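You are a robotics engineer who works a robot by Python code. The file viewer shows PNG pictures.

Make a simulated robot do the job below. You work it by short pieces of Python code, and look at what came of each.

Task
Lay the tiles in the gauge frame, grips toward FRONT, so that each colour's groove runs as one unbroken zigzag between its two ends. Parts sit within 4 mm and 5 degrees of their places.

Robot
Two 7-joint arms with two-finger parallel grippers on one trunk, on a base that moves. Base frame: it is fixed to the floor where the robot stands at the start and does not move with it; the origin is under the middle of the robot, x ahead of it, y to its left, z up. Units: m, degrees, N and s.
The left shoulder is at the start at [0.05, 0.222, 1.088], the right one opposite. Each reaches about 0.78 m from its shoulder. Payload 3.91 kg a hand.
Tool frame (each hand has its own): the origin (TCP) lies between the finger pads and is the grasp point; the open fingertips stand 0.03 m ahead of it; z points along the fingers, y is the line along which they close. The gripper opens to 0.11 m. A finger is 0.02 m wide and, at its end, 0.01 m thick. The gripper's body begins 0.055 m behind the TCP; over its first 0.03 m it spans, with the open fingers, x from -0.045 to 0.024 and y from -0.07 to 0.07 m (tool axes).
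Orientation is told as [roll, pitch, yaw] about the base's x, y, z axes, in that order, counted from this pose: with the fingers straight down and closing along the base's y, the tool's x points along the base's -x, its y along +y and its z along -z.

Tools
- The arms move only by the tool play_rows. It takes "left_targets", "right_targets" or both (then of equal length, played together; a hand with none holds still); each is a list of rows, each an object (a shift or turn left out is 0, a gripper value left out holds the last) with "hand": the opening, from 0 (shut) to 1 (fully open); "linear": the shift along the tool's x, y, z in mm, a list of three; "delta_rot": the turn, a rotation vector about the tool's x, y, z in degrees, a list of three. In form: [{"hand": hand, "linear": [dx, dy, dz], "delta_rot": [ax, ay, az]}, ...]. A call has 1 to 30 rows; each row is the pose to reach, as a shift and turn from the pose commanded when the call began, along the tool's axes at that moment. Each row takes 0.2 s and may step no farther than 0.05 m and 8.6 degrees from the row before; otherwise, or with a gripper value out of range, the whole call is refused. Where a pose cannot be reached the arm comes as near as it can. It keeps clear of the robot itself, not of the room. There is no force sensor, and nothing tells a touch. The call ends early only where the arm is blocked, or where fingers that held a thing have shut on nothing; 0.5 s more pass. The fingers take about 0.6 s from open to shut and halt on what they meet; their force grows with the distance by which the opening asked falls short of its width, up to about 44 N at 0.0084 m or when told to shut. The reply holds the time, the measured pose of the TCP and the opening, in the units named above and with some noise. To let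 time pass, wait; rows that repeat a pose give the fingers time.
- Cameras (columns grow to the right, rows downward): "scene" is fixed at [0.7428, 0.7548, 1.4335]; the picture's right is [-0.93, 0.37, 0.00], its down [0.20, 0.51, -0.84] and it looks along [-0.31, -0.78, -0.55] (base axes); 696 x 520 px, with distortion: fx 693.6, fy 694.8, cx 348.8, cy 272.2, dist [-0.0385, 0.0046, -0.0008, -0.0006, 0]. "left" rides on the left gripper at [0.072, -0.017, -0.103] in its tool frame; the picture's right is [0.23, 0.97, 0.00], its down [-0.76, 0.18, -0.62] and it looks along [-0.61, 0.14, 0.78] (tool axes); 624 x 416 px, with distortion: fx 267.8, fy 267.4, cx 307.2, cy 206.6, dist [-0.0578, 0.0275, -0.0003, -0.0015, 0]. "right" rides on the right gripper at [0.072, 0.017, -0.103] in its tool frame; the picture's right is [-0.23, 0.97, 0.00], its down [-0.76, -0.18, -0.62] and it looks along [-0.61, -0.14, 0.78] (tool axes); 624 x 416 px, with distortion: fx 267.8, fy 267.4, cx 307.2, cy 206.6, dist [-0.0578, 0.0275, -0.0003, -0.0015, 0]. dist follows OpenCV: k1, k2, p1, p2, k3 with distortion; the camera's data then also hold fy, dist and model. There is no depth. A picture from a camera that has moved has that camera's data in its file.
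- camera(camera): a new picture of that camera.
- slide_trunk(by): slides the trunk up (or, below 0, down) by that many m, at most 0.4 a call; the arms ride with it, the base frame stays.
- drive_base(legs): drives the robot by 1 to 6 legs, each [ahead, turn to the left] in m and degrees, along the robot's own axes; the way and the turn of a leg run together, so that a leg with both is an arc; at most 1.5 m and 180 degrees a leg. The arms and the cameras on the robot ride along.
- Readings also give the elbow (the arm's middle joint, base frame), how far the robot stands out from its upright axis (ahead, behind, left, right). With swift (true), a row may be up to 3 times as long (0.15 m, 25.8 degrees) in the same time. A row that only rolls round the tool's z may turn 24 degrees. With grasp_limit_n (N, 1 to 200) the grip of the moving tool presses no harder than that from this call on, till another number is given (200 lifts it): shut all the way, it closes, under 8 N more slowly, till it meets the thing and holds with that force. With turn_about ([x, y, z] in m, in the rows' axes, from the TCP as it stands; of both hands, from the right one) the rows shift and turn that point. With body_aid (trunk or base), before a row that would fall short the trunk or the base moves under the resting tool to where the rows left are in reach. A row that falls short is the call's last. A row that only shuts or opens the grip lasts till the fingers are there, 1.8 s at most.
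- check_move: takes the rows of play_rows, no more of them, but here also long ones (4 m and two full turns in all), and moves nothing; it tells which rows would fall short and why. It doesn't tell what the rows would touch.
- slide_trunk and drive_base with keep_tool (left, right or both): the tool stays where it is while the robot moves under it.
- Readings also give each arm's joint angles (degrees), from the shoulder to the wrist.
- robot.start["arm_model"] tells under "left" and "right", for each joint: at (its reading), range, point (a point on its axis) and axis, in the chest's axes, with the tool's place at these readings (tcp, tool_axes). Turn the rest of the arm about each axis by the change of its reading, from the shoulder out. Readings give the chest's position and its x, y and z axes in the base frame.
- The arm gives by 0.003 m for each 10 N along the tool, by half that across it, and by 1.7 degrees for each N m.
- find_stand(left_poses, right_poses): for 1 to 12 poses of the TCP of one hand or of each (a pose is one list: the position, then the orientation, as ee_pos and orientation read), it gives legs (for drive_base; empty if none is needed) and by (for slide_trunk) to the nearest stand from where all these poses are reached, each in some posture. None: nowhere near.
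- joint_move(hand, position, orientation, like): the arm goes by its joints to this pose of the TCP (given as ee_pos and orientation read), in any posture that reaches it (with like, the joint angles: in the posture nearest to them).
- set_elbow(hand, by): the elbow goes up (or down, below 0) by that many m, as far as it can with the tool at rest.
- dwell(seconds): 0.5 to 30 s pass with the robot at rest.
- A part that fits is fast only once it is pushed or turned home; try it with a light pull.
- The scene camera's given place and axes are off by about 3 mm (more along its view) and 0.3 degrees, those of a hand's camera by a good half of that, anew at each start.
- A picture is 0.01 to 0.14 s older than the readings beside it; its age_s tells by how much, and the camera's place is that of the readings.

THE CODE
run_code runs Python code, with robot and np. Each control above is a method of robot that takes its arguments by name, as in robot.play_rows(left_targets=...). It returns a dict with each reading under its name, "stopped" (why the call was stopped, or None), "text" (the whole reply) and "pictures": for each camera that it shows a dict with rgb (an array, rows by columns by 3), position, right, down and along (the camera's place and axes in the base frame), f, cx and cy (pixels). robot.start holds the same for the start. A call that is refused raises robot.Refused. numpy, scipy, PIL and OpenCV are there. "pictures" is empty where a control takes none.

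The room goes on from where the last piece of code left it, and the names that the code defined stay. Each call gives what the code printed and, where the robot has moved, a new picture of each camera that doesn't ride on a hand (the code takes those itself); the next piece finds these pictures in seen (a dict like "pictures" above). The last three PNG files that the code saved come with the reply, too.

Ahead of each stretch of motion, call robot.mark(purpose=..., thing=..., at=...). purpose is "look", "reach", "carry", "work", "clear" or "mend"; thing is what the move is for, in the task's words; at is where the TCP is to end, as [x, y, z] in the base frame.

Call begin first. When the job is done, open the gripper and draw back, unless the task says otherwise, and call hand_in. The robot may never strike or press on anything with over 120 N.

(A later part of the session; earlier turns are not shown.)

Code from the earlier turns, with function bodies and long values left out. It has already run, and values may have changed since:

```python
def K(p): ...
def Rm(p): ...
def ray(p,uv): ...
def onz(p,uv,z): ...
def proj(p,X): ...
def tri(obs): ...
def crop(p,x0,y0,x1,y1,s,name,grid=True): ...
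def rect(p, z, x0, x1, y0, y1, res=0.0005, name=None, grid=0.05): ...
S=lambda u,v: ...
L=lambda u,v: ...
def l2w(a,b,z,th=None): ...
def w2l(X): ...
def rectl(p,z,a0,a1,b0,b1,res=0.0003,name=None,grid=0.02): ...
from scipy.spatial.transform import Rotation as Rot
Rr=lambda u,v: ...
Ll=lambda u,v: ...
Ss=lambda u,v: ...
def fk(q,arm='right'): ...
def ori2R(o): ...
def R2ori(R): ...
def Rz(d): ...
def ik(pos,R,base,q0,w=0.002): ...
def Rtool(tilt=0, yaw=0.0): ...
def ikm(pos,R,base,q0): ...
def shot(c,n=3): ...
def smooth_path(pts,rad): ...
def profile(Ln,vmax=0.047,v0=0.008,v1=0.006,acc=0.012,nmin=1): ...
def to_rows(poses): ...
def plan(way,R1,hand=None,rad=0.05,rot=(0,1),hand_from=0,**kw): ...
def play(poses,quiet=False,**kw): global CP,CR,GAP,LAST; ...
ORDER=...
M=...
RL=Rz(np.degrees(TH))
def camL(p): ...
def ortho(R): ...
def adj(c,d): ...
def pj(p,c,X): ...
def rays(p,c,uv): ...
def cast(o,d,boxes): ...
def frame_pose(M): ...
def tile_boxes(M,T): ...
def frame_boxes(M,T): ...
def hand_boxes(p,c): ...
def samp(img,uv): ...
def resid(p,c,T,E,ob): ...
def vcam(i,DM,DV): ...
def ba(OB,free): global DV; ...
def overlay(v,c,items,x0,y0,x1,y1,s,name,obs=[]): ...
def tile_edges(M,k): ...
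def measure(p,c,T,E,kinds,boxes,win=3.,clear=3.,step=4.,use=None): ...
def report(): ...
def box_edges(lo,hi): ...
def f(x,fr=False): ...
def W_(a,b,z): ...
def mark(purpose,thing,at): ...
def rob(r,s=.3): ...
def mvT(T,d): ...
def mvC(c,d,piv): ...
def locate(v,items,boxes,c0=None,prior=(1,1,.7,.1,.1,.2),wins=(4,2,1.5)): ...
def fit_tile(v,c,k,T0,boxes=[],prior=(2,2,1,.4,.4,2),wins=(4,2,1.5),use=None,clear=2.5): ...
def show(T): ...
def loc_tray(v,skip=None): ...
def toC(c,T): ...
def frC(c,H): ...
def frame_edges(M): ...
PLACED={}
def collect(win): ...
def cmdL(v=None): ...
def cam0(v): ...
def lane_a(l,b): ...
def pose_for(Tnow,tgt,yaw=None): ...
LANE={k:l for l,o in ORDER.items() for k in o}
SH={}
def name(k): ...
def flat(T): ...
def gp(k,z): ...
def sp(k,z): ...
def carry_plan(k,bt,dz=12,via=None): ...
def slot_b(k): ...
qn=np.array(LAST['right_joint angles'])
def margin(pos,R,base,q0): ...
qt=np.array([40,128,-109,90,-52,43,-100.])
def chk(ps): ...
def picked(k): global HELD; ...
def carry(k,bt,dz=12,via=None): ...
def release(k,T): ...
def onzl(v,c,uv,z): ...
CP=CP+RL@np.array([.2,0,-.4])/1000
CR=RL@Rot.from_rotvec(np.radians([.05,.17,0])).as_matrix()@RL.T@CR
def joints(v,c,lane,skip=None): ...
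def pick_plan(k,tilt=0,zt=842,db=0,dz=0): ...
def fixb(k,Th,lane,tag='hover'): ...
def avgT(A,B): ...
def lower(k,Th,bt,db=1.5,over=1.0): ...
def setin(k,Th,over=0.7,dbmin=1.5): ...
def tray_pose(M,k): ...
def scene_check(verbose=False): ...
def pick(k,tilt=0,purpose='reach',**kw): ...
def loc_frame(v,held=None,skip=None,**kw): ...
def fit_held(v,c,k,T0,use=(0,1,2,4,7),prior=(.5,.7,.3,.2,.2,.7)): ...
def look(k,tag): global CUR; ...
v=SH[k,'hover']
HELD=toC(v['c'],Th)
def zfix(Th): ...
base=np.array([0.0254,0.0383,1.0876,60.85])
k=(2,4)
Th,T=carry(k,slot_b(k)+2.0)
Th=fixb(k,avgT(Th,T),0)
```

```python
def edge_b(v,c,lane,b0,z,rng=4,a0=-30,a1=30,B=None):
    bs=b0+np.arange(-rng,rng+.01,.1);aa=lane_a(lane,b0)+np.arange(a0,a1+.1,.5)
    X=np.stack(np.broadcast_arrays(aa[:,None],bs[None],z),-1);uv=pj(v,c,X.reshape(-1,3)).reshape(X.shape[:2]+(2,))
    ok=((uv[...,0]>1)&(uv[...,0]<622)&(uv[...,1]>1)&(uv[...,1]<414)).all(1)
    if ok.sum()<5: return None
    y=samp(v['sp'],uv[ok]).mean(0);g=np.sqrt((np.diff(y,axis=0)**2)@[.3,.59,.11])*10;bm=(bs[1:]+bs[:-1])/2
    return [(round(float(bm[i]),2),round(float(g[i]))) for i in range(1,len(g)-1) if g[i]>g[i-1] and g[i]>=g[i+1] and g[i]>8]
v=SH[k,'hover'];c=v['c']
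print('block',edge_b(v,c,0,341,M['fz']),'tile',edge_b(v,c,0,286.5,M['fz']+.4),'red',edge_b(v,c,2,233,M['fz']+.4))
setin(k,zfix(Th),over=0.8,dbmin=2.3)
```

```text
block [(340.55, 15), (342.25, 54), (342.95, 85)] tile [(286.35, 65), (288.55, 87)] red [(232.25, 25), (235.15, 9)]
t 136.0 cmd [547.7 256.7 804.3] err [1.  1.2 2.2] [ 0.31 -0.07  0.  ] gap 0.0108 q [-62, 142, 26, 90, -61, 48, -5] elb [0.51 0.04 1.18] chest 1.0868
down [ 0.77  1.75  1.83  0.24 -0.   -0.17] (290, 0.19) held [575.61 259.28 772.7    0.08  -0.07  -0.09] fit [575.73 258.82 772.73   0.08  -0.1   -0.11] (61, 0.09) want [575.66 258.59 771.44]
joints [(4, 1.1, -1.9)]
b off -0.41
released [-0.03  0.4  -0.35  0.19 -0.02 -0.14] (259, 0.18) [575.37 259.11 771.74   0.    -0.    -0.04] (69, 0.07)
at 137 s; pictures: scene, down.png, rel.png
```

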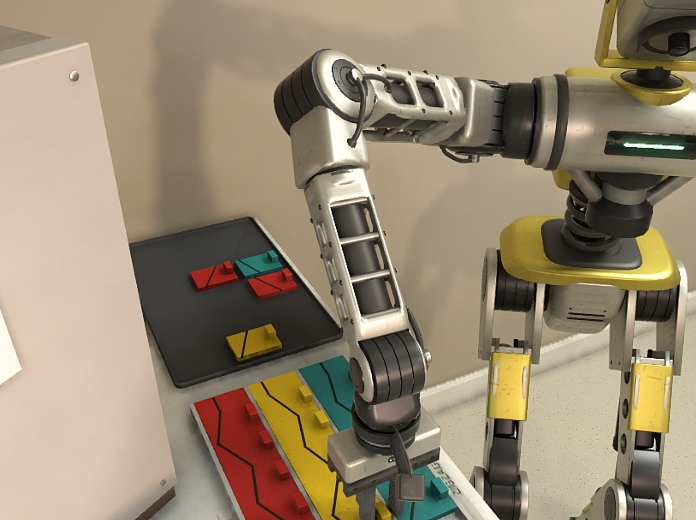

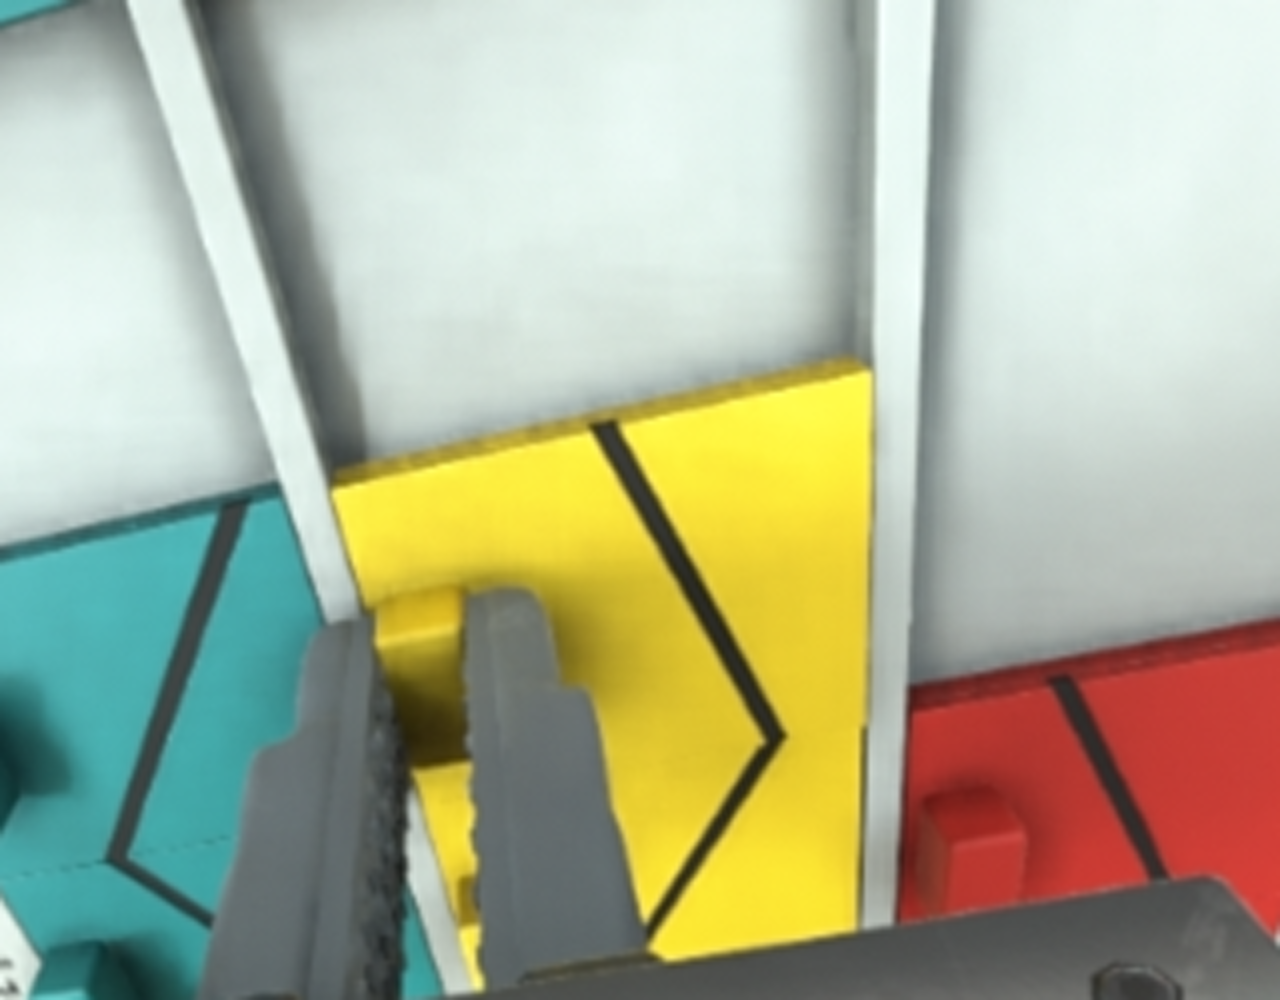

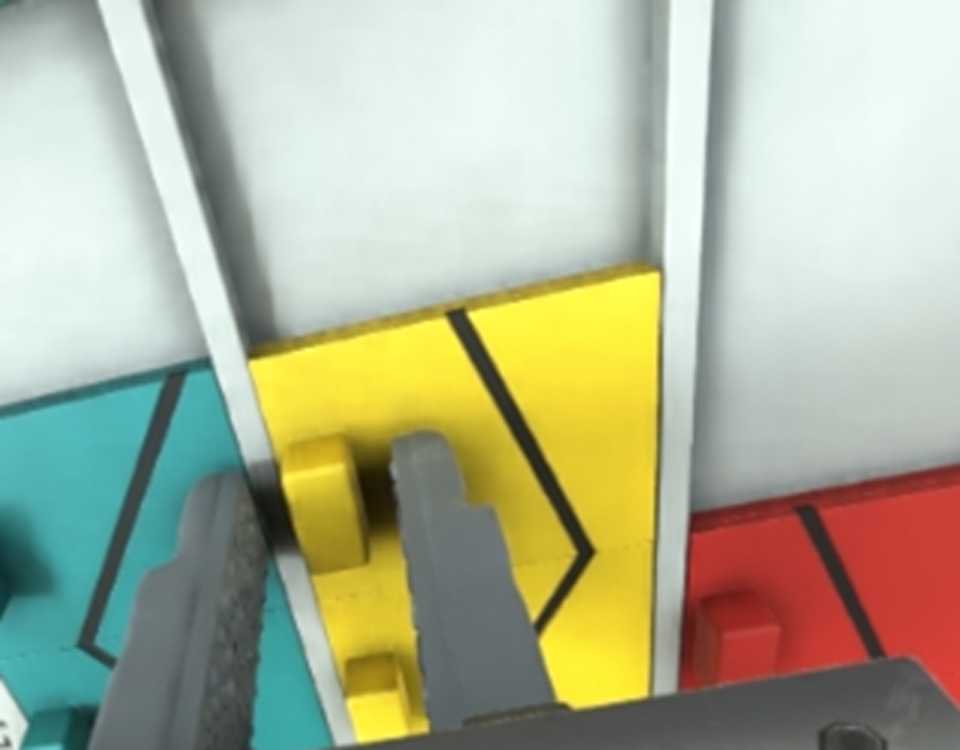

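```python
M['fL']=325.9;PLACED[(2,1)]=(np.array([498.6,258.9,M['fz']+.3]),Rz(-.1))
for kk in [(1,4),(0,4),(1,1),(0,3)]:
    print(kk,robot.check_move(right_targets=to_rows([(CP+[0,0,.04],CR,None),gp(kk,842),gp(kk,803),gp(kk,855),sp(kk,855),sp(kk,817),sp(kk,795)]))['text'])
for h in(71,72,73,74):
    base=np.array([0.0254,0.0383,1.087,h])
    print(h,[round(margin(gp(kk,855)[0],Rtool(0),base,qt)[0]) for kk in[(0,3),(0,4),(1,1)]],[round(float(margin(sp(kk,803)[0]+[0,.002,0],Rtool(0),base,qn)[0]),1) for kk in[(1,4),(0,4),(1,1),(0,3)]])
```

```text
(1, 4) right hand would fall short: row 7 (row 7: joint 1, 2 at its end (1 is at the shoulder); short by 0.007 m and 0.0 degrees; another posture of the arm reaches the last pose; with body_aid the robot looks for a place from which the rows are in reach)
(0, 4) right hand would fall short: row 6, 7 (row 6: joint 1, 2 at its end (1 is at the shoulder); short by 0.013 m and 0.0 degrees; another posture of the arm reaches the last pose; with body_aid the robot looks for a place from which the rows are in reach)
(1, 1) right hand would fall short: row 6, 7 (row 6: joint 1, 2 at its end (1 is at the shoulder); short by 0.017 m and 0.0 degrees; another posture of the arm reaches the last pose; with body_aid the robot looks for a place from which the rows are in reach)
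(0, 3) right hand would fall short: row 5, 6, 7 (row 5: joint 1, 2 at its end (1 is at the shoulder); short by 0.014 m and 0.0 degrees; another posture of the arm reaches the last pose; with body_aid the robot looks for a place from which the rows are in reach)
71 [6, 8, 5] [10.4, 7.2, 7.0, 2.3]
72 [5, 7, 5] [11.6, 8.2, 8.1, 3.4]
73 [5, 7, 4] [12.9, 9.3, 9.3, 4.4]
74 [5, 7, 4] [14.3, 10.5, 10.4, 5.5]
at 137 s; pictures: scene
```

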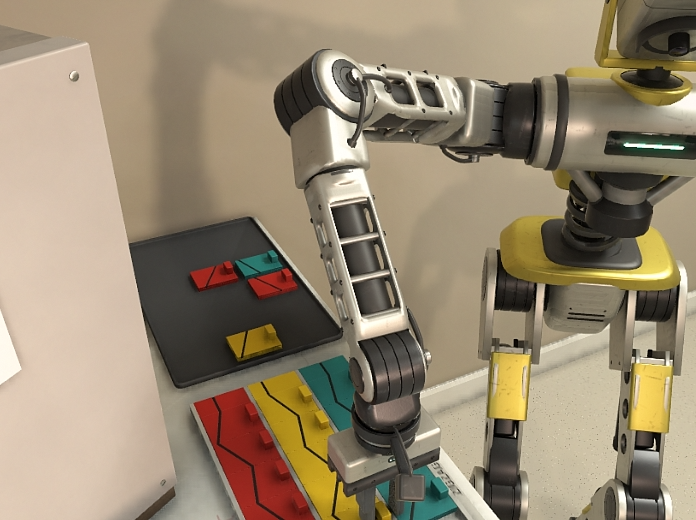

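```python
k=(0,4);pick(k)
_sb=slot_b
def slot_b(k): return _sb(k)+(1.6 if ORDER[LANE[k]].index(k)==0 else 0.3)
p,R=cmdL();T=frC(cam0({'CP':CP,'CR':CR}),HELD);bt=slot_b(k)
e,Re=pose_for(T,[lane_a(0,bt)-.3,bt,M['fz']+12],M['fth'])
ch=np.array([0.0254,0.0383,0]);z=(p[2]+52)/1000
pre=ch+Rz(-11.3)@(e-ch);pre[2]=z
ps=plan([W_(p[0],p[1],p[2]+52),pre],Rz(-11.3)@Re,rad=[(0.03,0.05)],rot=(0.15,1),v1=0.015);chk(ps)
mark('carry',name(k),e-[0,0,0.0115])
r=play(ps);c0=np.array(r['chest position']);h0=np.degrees(np.arctan2(r['chest axes'][0][1],r['chest axes'][0][0]))
r=robot.drive_base(legs=[[0,11.3]]);LAST=r;assert not r['stopped'],r['text']
c1=np.array(r['chest position']);h1=np.degrees(np.arctan2(r['chest axes'][0][1],r['chest axes'][0][0]))
CP=c1+Rz(h1-h0)@(CP-c0);CR=Rz(h1-h0)@CR
print(h0,h1,c0,c1,w2l(CP)*1000,w2l(r['right_ee_pos']-CP)*1000,Rot.from_matrix(ori2R(r['right_orientation'])@CR.T).as_rotvec(degrees=True))
assert np.linalg.norm(r['right_ee_pos']-CP)<0.004
play(plan([e],Re,v0=0.012,v1=0.005))
Th,T=look(k,'hover')
```

```text
scene (4, [0.2, -0.1, -0.0], 0.06)
t 140.8 cmd [ 458.3 -306.8  803.9] err [ 0.6  0.5 -0. ] [ 0.13 -0.29  0.2 ] gap 0.011 q [39, 140, -117, 114, -54, 24, -94] elb [ 0.33 -0.28  1.25] chest 1.0871
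picked [ 0.13  0.82 -0.43 -0.05 -0.19 -0.12] (227, 0.12) [ 0.55 -0.25 -0.13 -0.02  0.    0.05] (119, 0.07)
t 144.5 cmd [517.3 222.2 855.9] err [ 1.7 -0.1  1.3] [-0.02 -0.2   0.15] gap 0.011 q [-49, 137, 23, 105, -65, 51, 12] elb [ 0.5  -0.01  1.22] chest 1.0862
60.91534450217006 72.10318552258597 [0.0265 0.0379 1.0862] [0.0267 0.0378 1.0862] [472.0321 313.1718 855.9452] [ 2.0736 -0.7482  0.0548] [ 0.0081 -0.0997  0.2588]
t 146.8 cmd [471.4 314.4 817.3] err [ 0.8 -0.6  0.3] [-0.09 -0.11  0.15] gap 0.011 q [-55, 139, 22, 103, -67, 46, 14] elb [0.5  0.11 1.2 ] chest 1.0862
hover [ 0.86  0.34  0.12 -0.23 -0.1  -0.01] (282, 0.14) held [499.29 314.33 783.61  -0.2    0.09  -0.06] fit [499.39 314.04 783.21  -0.17   0.18  -0.03] (111, 0.12) want [498.73 313.99 771.44]
at 147 s; pictures: scene, hover.png
```

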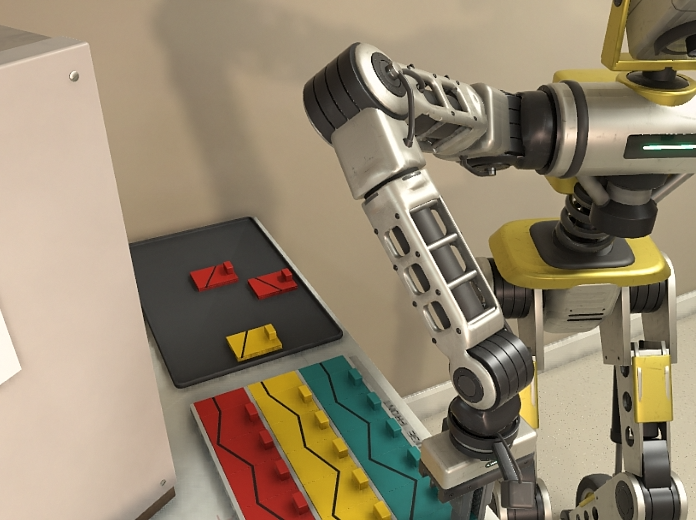

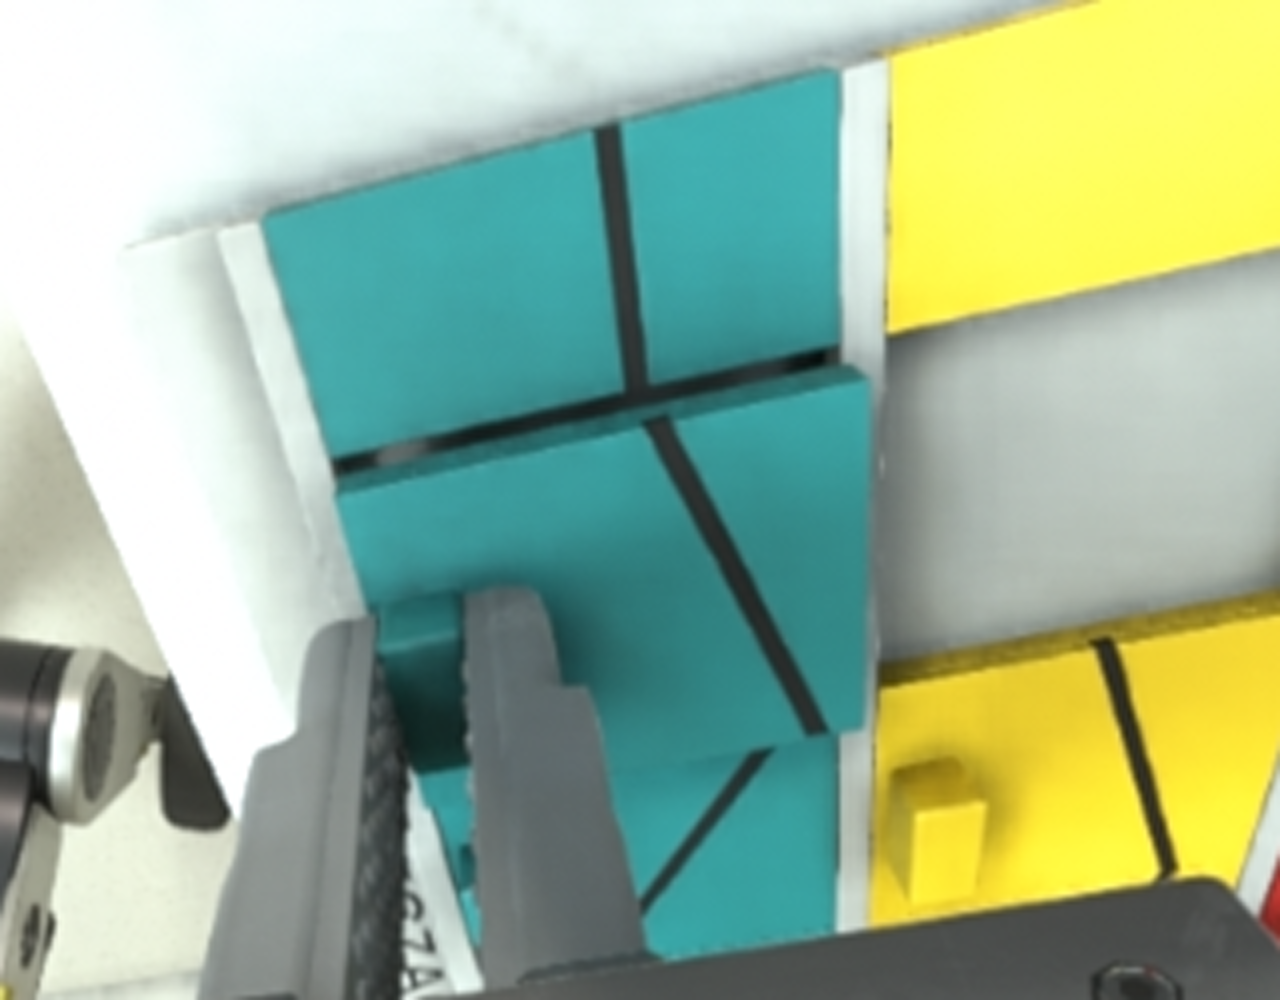

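```python
def setlast(k,Th,T):
    v=SH[k,'hover'];E=edge_b(v,v['c'],LANE[k],342.4,M['fz'],rng=1.2);eb=max(E,key=lambda e:e[1])[0];print('block edge',E)
    bt=eb-1.25-M['W']/2;Th=zfix(avgT(Th,T));at=lane_a(LANE[k],bt)
    seq=[10,5.5,1.6,0]
    if np.hypot(at-Th[0][0],bt-Th[0][1])>.7: seq=[11.3,9.3,5,1.6,0]
    ps=[pose_for(Th,[at,bt,M['fz']+dz],M['fth'])+(None,) for dz in seq];chk(ps);play(ps)
    Th,T=look(k,'down');assert Th[0][2]<M['fz']+2.2
    return Th
print(edge_b(SH[k,'hover'],SH[k,'hover']['c'],1,286,M['fz']+.4))
Th=setlast(k,Th,T)
```

```text
[(286.05, 58), (288.65, 11)]
block edge [(342.35, 63)]
t 147.9 cmd [470.8 314.1 805.2] err [1.  0.1 0.9] [ 0.02 -0.3   0.15] gap 0.011 q [-57, 139, 22, 103, -68, 44, 15] elb [0.5  0.11 1.2 ] chest 1.0863
down [ 1.33  1.21  0.6  -0.23 -0.12 -0.06] (262, 0.16) held [499.16 314.94 771.93  -0.21   0.07  -0.11] fit [499.18 314.95 771.93  -0.21   0.07  -0.05] (26, 0.07) want [498.73 313.99 771.44]
at 148 s; pictures: scene, down.png
```

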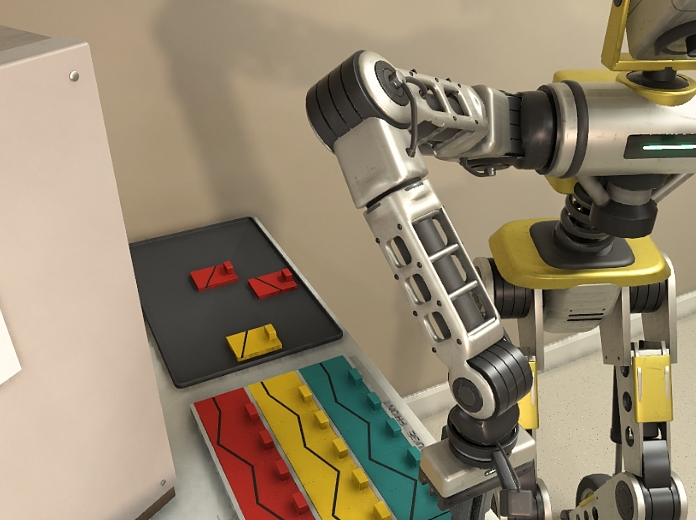

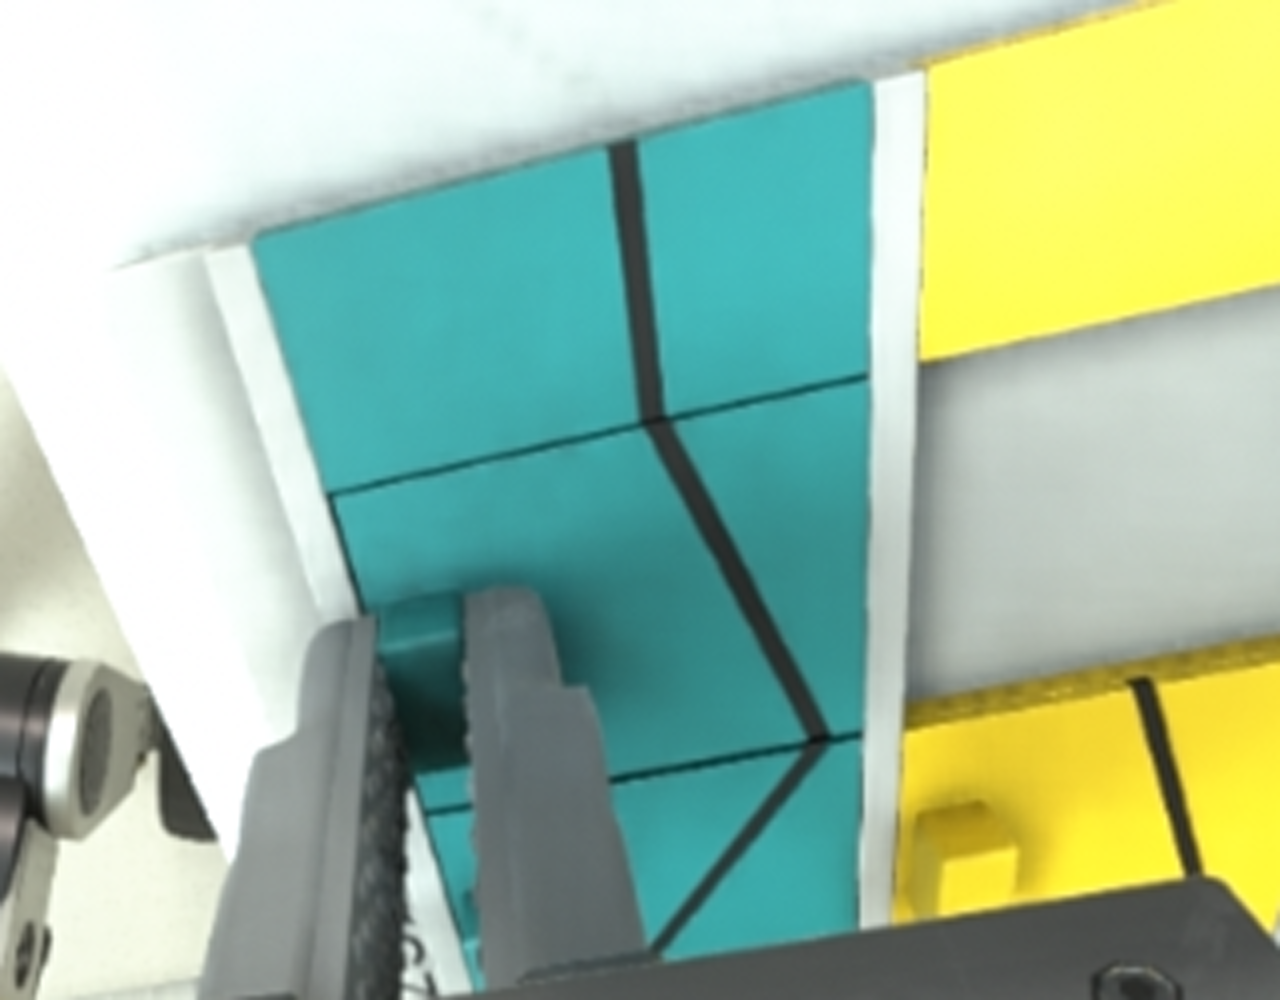

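```python
release(k,Th);PLACED[k]=flat(Th)
k=(1,1);pick(k)
Th,T=carry(k,slot_b(k))
```

```text
released [ 1.09  0.38 -0.   -0.17 -0.22 -0.02] (271, 0.16) [498.81 314.24 771.74  -0.    -0.    -0.1 ] (69, 0.07)
scene (5, [0.1, 0.2, -0.0], 0.01)
t 152.1 cmd [ 540.4 -106.1  803.9] err [ 3.3 -0.2  1.6] [ 0.02 -0.2  -0.  ] gap 0.0104 q [27, 133, -96, 122, -69, 25, -50] elb [ 0.43 -0.17  1.25] chest 1.0867
picked [-0.08 -0.09  0.59 -0.01 -0.   -0.07] (93, 0.15) [-0.01 -0.03 -0.09  0.06 -0.19  0.07] (120, 0.16)
t 155.6 cmd [548.4 314.5 818.2] err [0.2 1.5 1.8] [-0.08 -0.21  0.12] gap 0.0104 q [-57, 134, 21, 90, -60, 50, -3] elb [0.52 0.09 1.19] chest 1.0871
hover [ 0.85  1.46  0.07 -0.07 -0.1  -0.08] (293, 0.28) held [576.25 315.42 783.56   0.    -0.28  -0.13] fit [576.35 315.06 783.23   0.13  -0.21  -0.04] (116, 0.08) want [575.7  313.99 771.44]
at 156 s; pictures: scene, rel.png, hover.png
```

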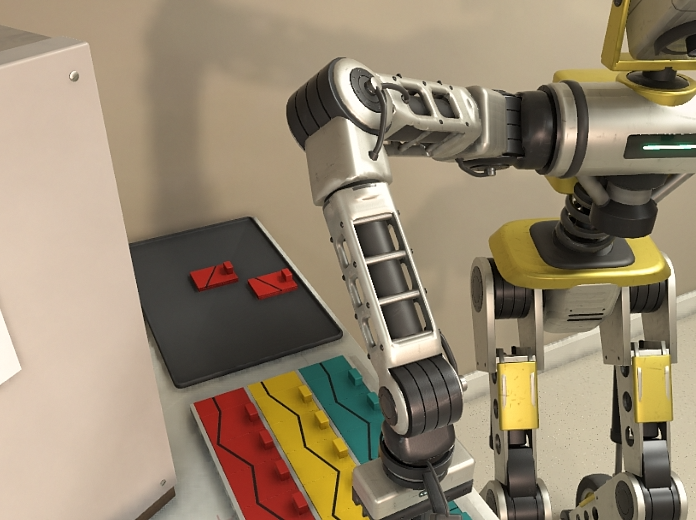

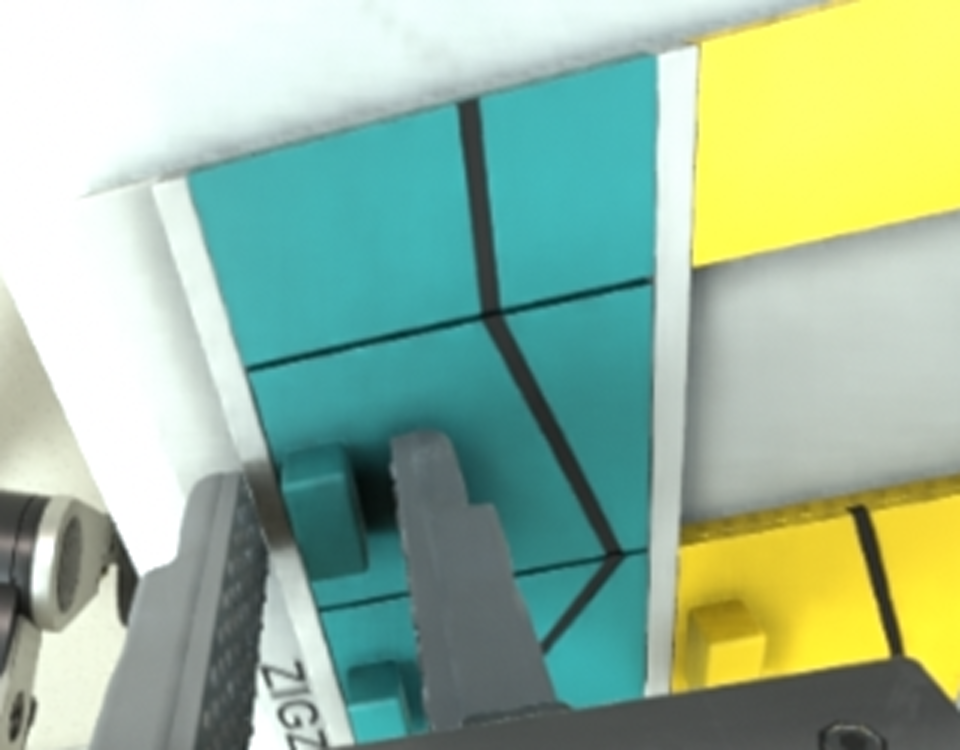

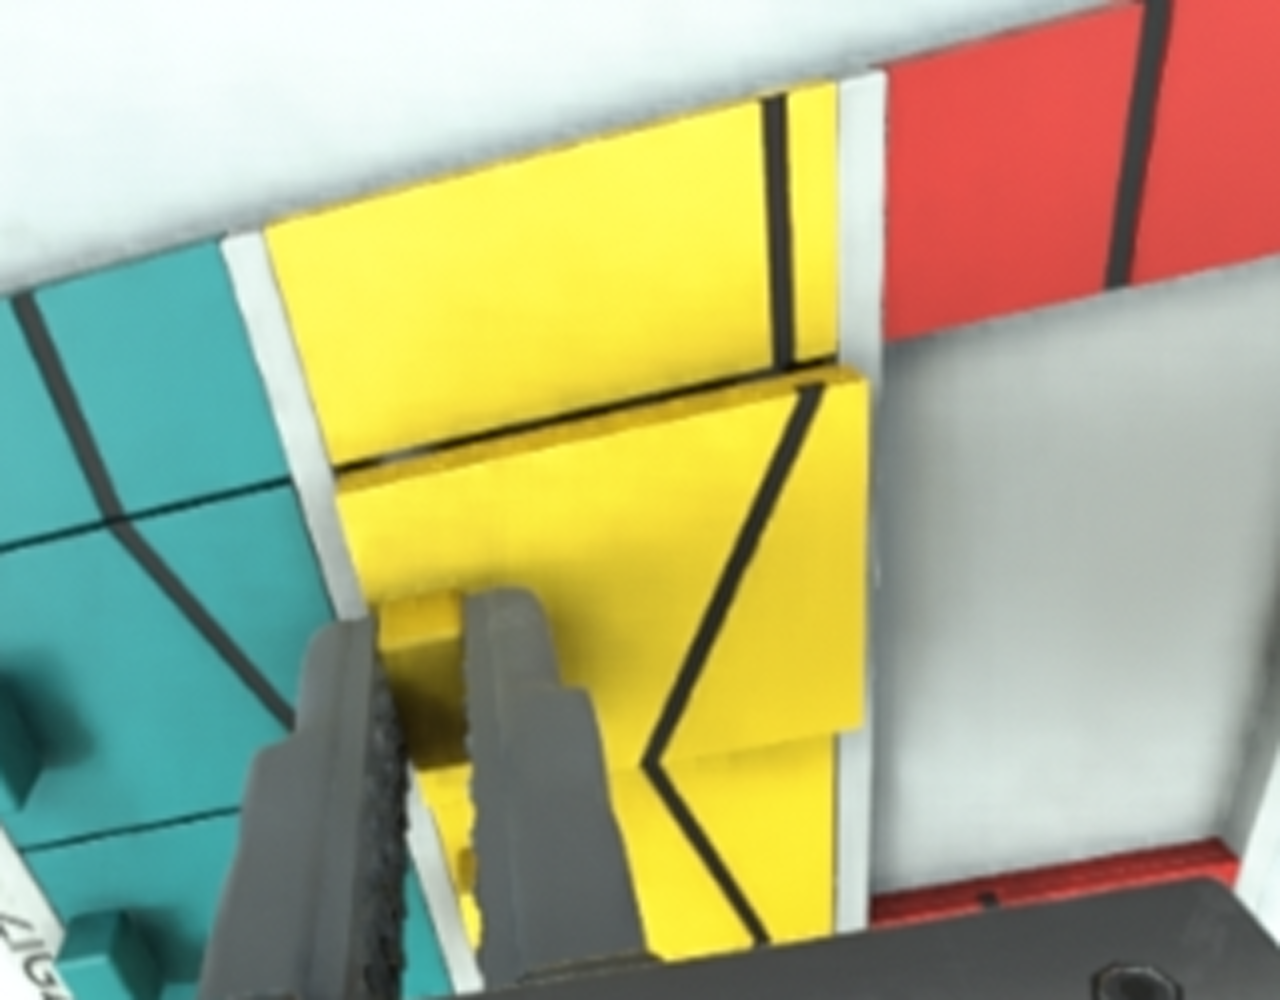

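```python
PLACED[(0,4)]=(np.array([498.8,314.15,M['fz']+.3]),Rz(-.1))
PLACED[(2,4)]=(np.array([575.4,259.0,M['fz']+.3]),Rz(-.05))
PLACED[(1,3)]=(np.array([652.86,205.2,M['fz']+.3]),Rz(0))
Th,T=look(k,'hover')
Th=setlast(k,Th,T)
```

```text
hover [ 0.89  1.35  0.09 -0.04 -0.08 -0.02] (288, 0.25) held [576.29 315.33 783.56   0.04  -0.26  -0.07] fit [576.4  314.98 783.22   0.17  -0.18   0.02] (116, 0.08) want [575.7  313.99 771.44]
block edge [(342.15, 132)]
t 156.8 cmd [547.8 313.  806.1] err [2.  0.8 0.9] [ 0.12 -0.19  0.33] gap 0.0104 q [-58, 135, 21, 90, -61, 48, -3] elb [0.52 0.09 1.18] chest 1.0871
down [ 1.23  0.46  0.59 -0.23 -0.11 -0.01] (347, 0.22) held [575.99 313.   771.96  -0.16  -0.29  -0.07] fit [575.97 312.73 771.97  -0.14  -0.28   0.  ] (71, 0.06) want [575.7  313.99 771.44]
at 157 s; pictures: scene, hover.png, down.png
```

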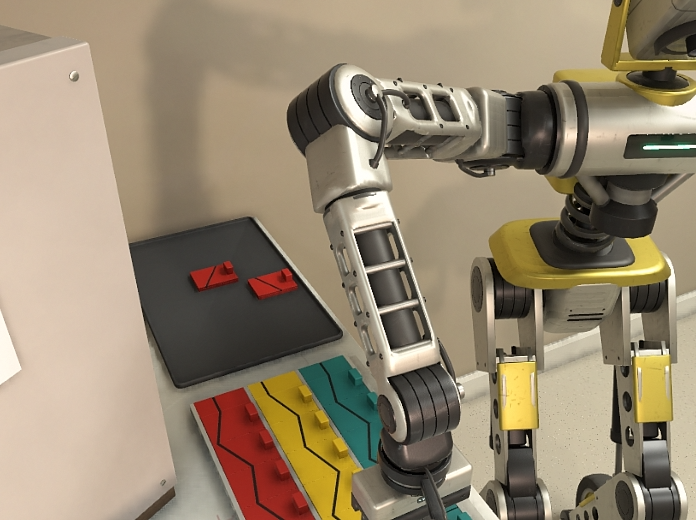

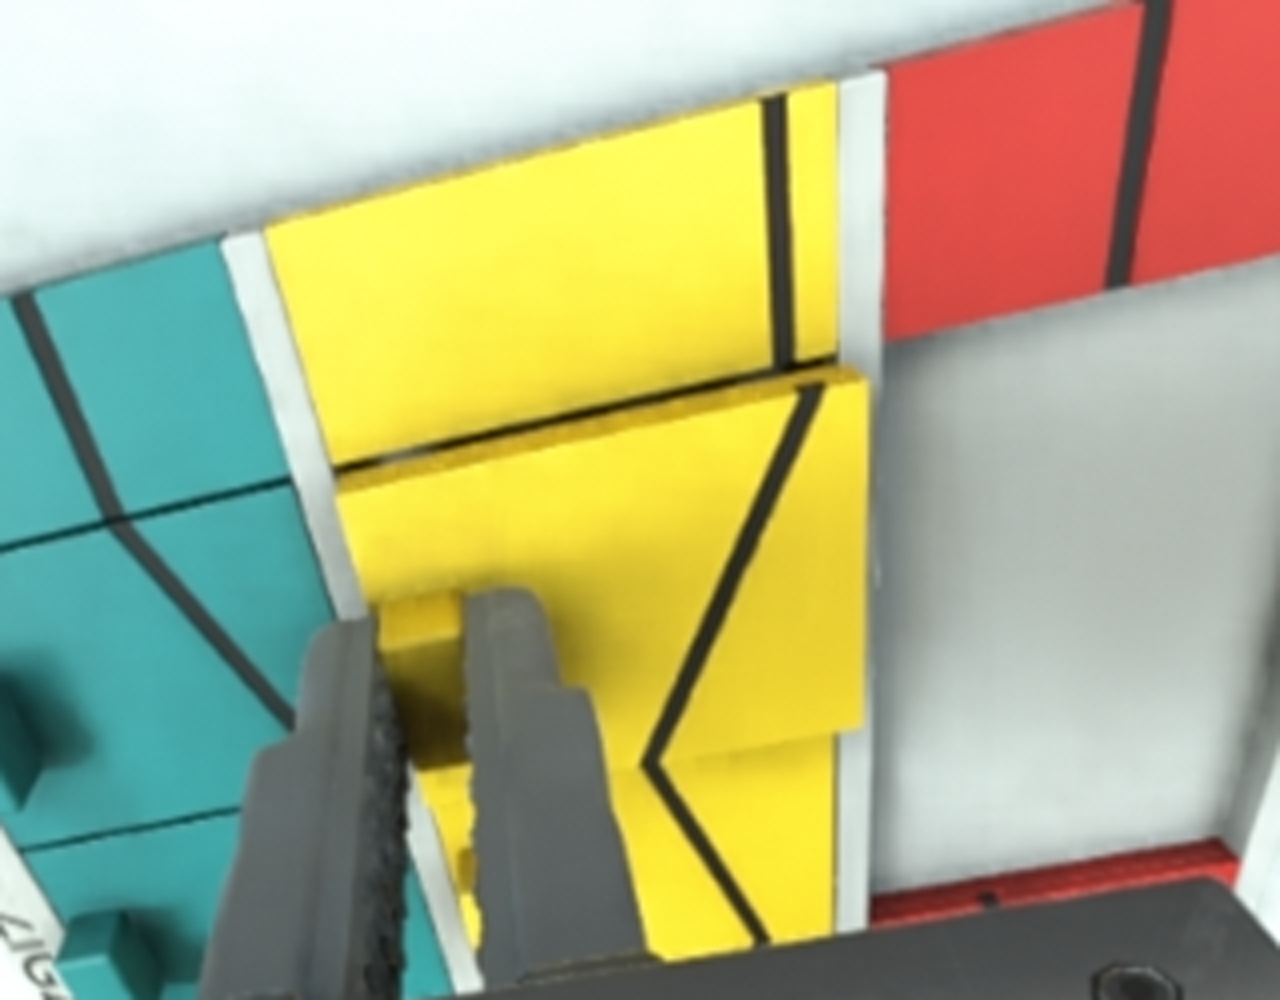

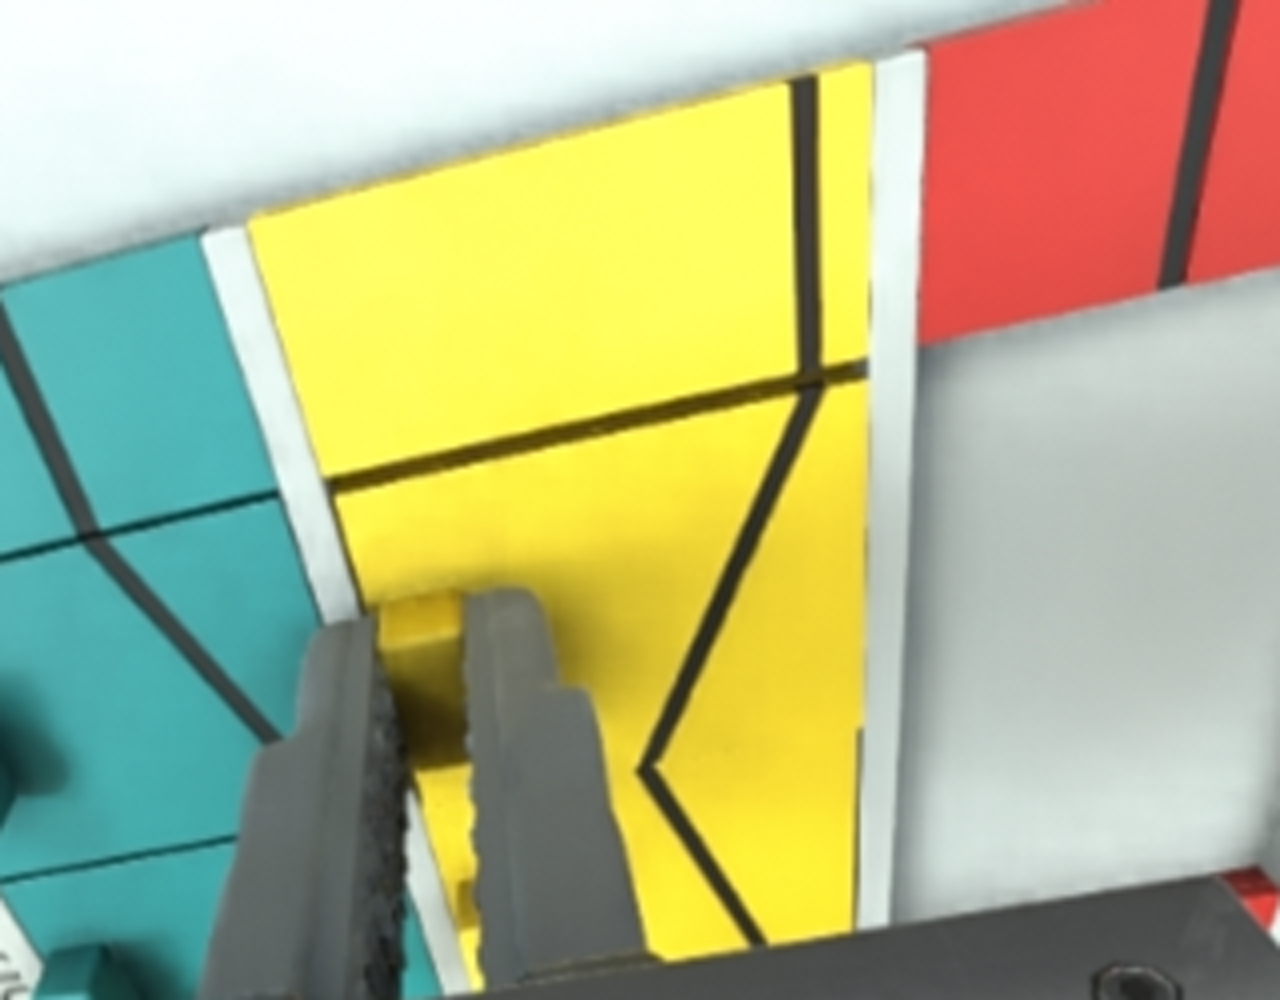

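```python
p,R=cmdL();play([(W_(*(p+[-0.3,1.5,0.5])),CR,None)])
Th=(Th[0]+[0,1,0],Th[1]);release(k,Th)
k=(1,4);pick(k)
Th,T=carry(k,slot_b(k)+2.0)
```

```text
t 157.3 cmd [547.5 314.5 806.6] err [1.5 1.1 1.2] [ 0.02 -0.2   0.33] gap 0.0104 q [-59, 135, 21, 90, -61, 48, -3] elb [0.52 0.09 1.18] chest 1.0871
released [ 0.98  0.46 -0.28 -0.11 -0.11  0.09] (329, 0.22) [575.93 315.27 771.74  -0.     0.     0.01] (62, 0.04)
scene (4, [0.0, 0.3, -0.4], 0.08)
t 162.3 cmd [ 540.4 -306.9  803.9] err [4.5 1.6 2.6] [ 0.03 -0.3  -0.  ] gap 0.0108 q [48, 140, -125, 94, -38, 35, -108] elb [ 0.38 -0.24  1.22] chest 1.0866
picked [ 0.98  0.46  0.81  0.02  0.02 -0.18] (41, 0.05) [ 1.33  0.13  0.05  0.08 -0.13 -0.01] (113, 0.09)
t 166.5 cmd [625.3 260.5 818.3] err [1.6 1.8 0.6] [ 0.02 -0.2   0.15] gap 0.0108 q [-52, 136, 1, 83, -41, 44, -28] elb [0.51 0.08 1.2 ] chest 1.0868
hover [ 1.78  2.08 -0.35  0.02 -0.18 -0.  ] (219, 0.16) held [654.12 262.97 783.17   0.09  -0.33  -0.05] fit [654.12 262.53 782.97   0.32  -0.26   0.09] (112, 0.17) want [652.63 258.89 771.44]
at 167 s; pictures: scene, rel.png, hover.png
```

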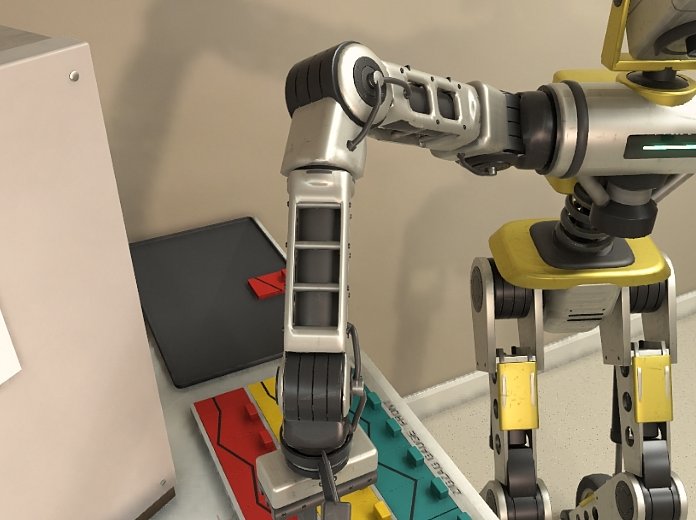

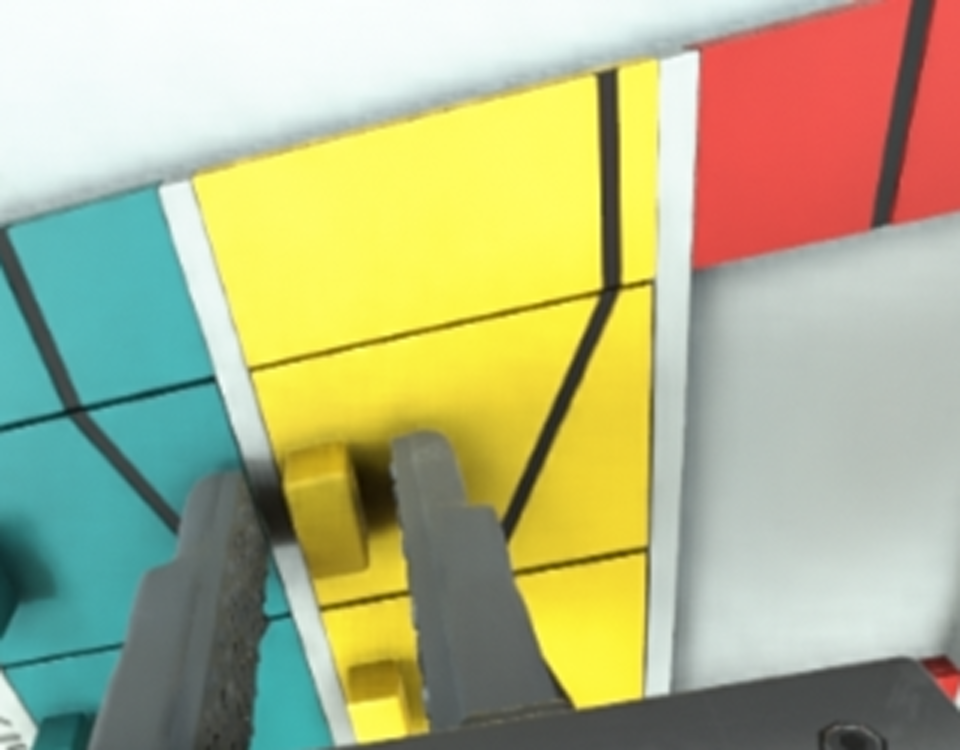

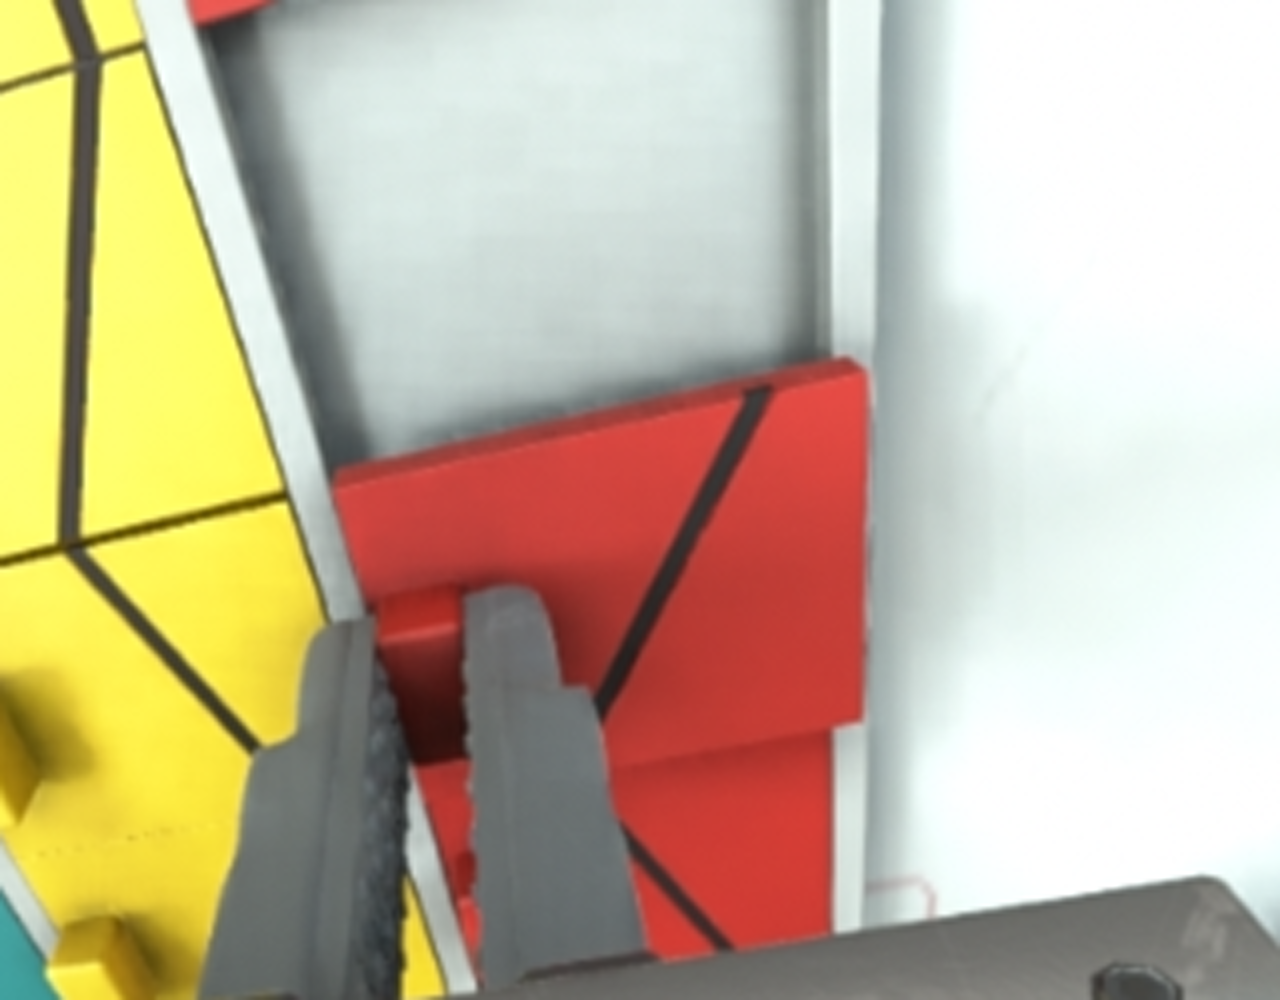

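```python
Th,T=lower(k,zfix(avgT(Th,T)),slot_b(k),db=2.8,over=0.6)
assert Th[0][2]<M['fz']+2.2
release(k,Th)
CP=CP+RL@np.array([.9,.5,.2])/1000
ps=pick_plan((0,3));print(len(ps),robot.check_move(right_targets=to_rows(ps))['text'])
print(robot.check_move(right_targets=to_rows(ps[::2]+[ps[-1],gp((0,3),855),sp((0,3),855),sp((0,3),817),sp((0,3),795)]))['text'])
```

```text
t 167.8 cmd [623.9 255.9 806.6] err [0.5 2.1 1.9] [ 0.22 -0.18  0.31] gap 0.0108 q [-53, 135, 1, 84, -41, 42, -28] elb [0.52 0.08 1.2 ] chest 1.0868
down [ 1.82  2.5   0.95  0.06 -0.2   0.19] (228, 0.15) held [652.76 258.8  772.76   0.13  -0.35   0.08] fit [652.71 258.38 772.78   0.13  -0.35   0.12] (63, 0.07) want [652.63 258.89 771.44]
released [ 1.87  0.52 -0.46  0.04 -0.21  0.14] (222, 0.13) [652.55 258.64 771.74   0.    -0.    -0.09] (58, 0.08)
16 every row is in reach
every row is in reach
at 168 s; pictures: scene, down.png, rel.png
```

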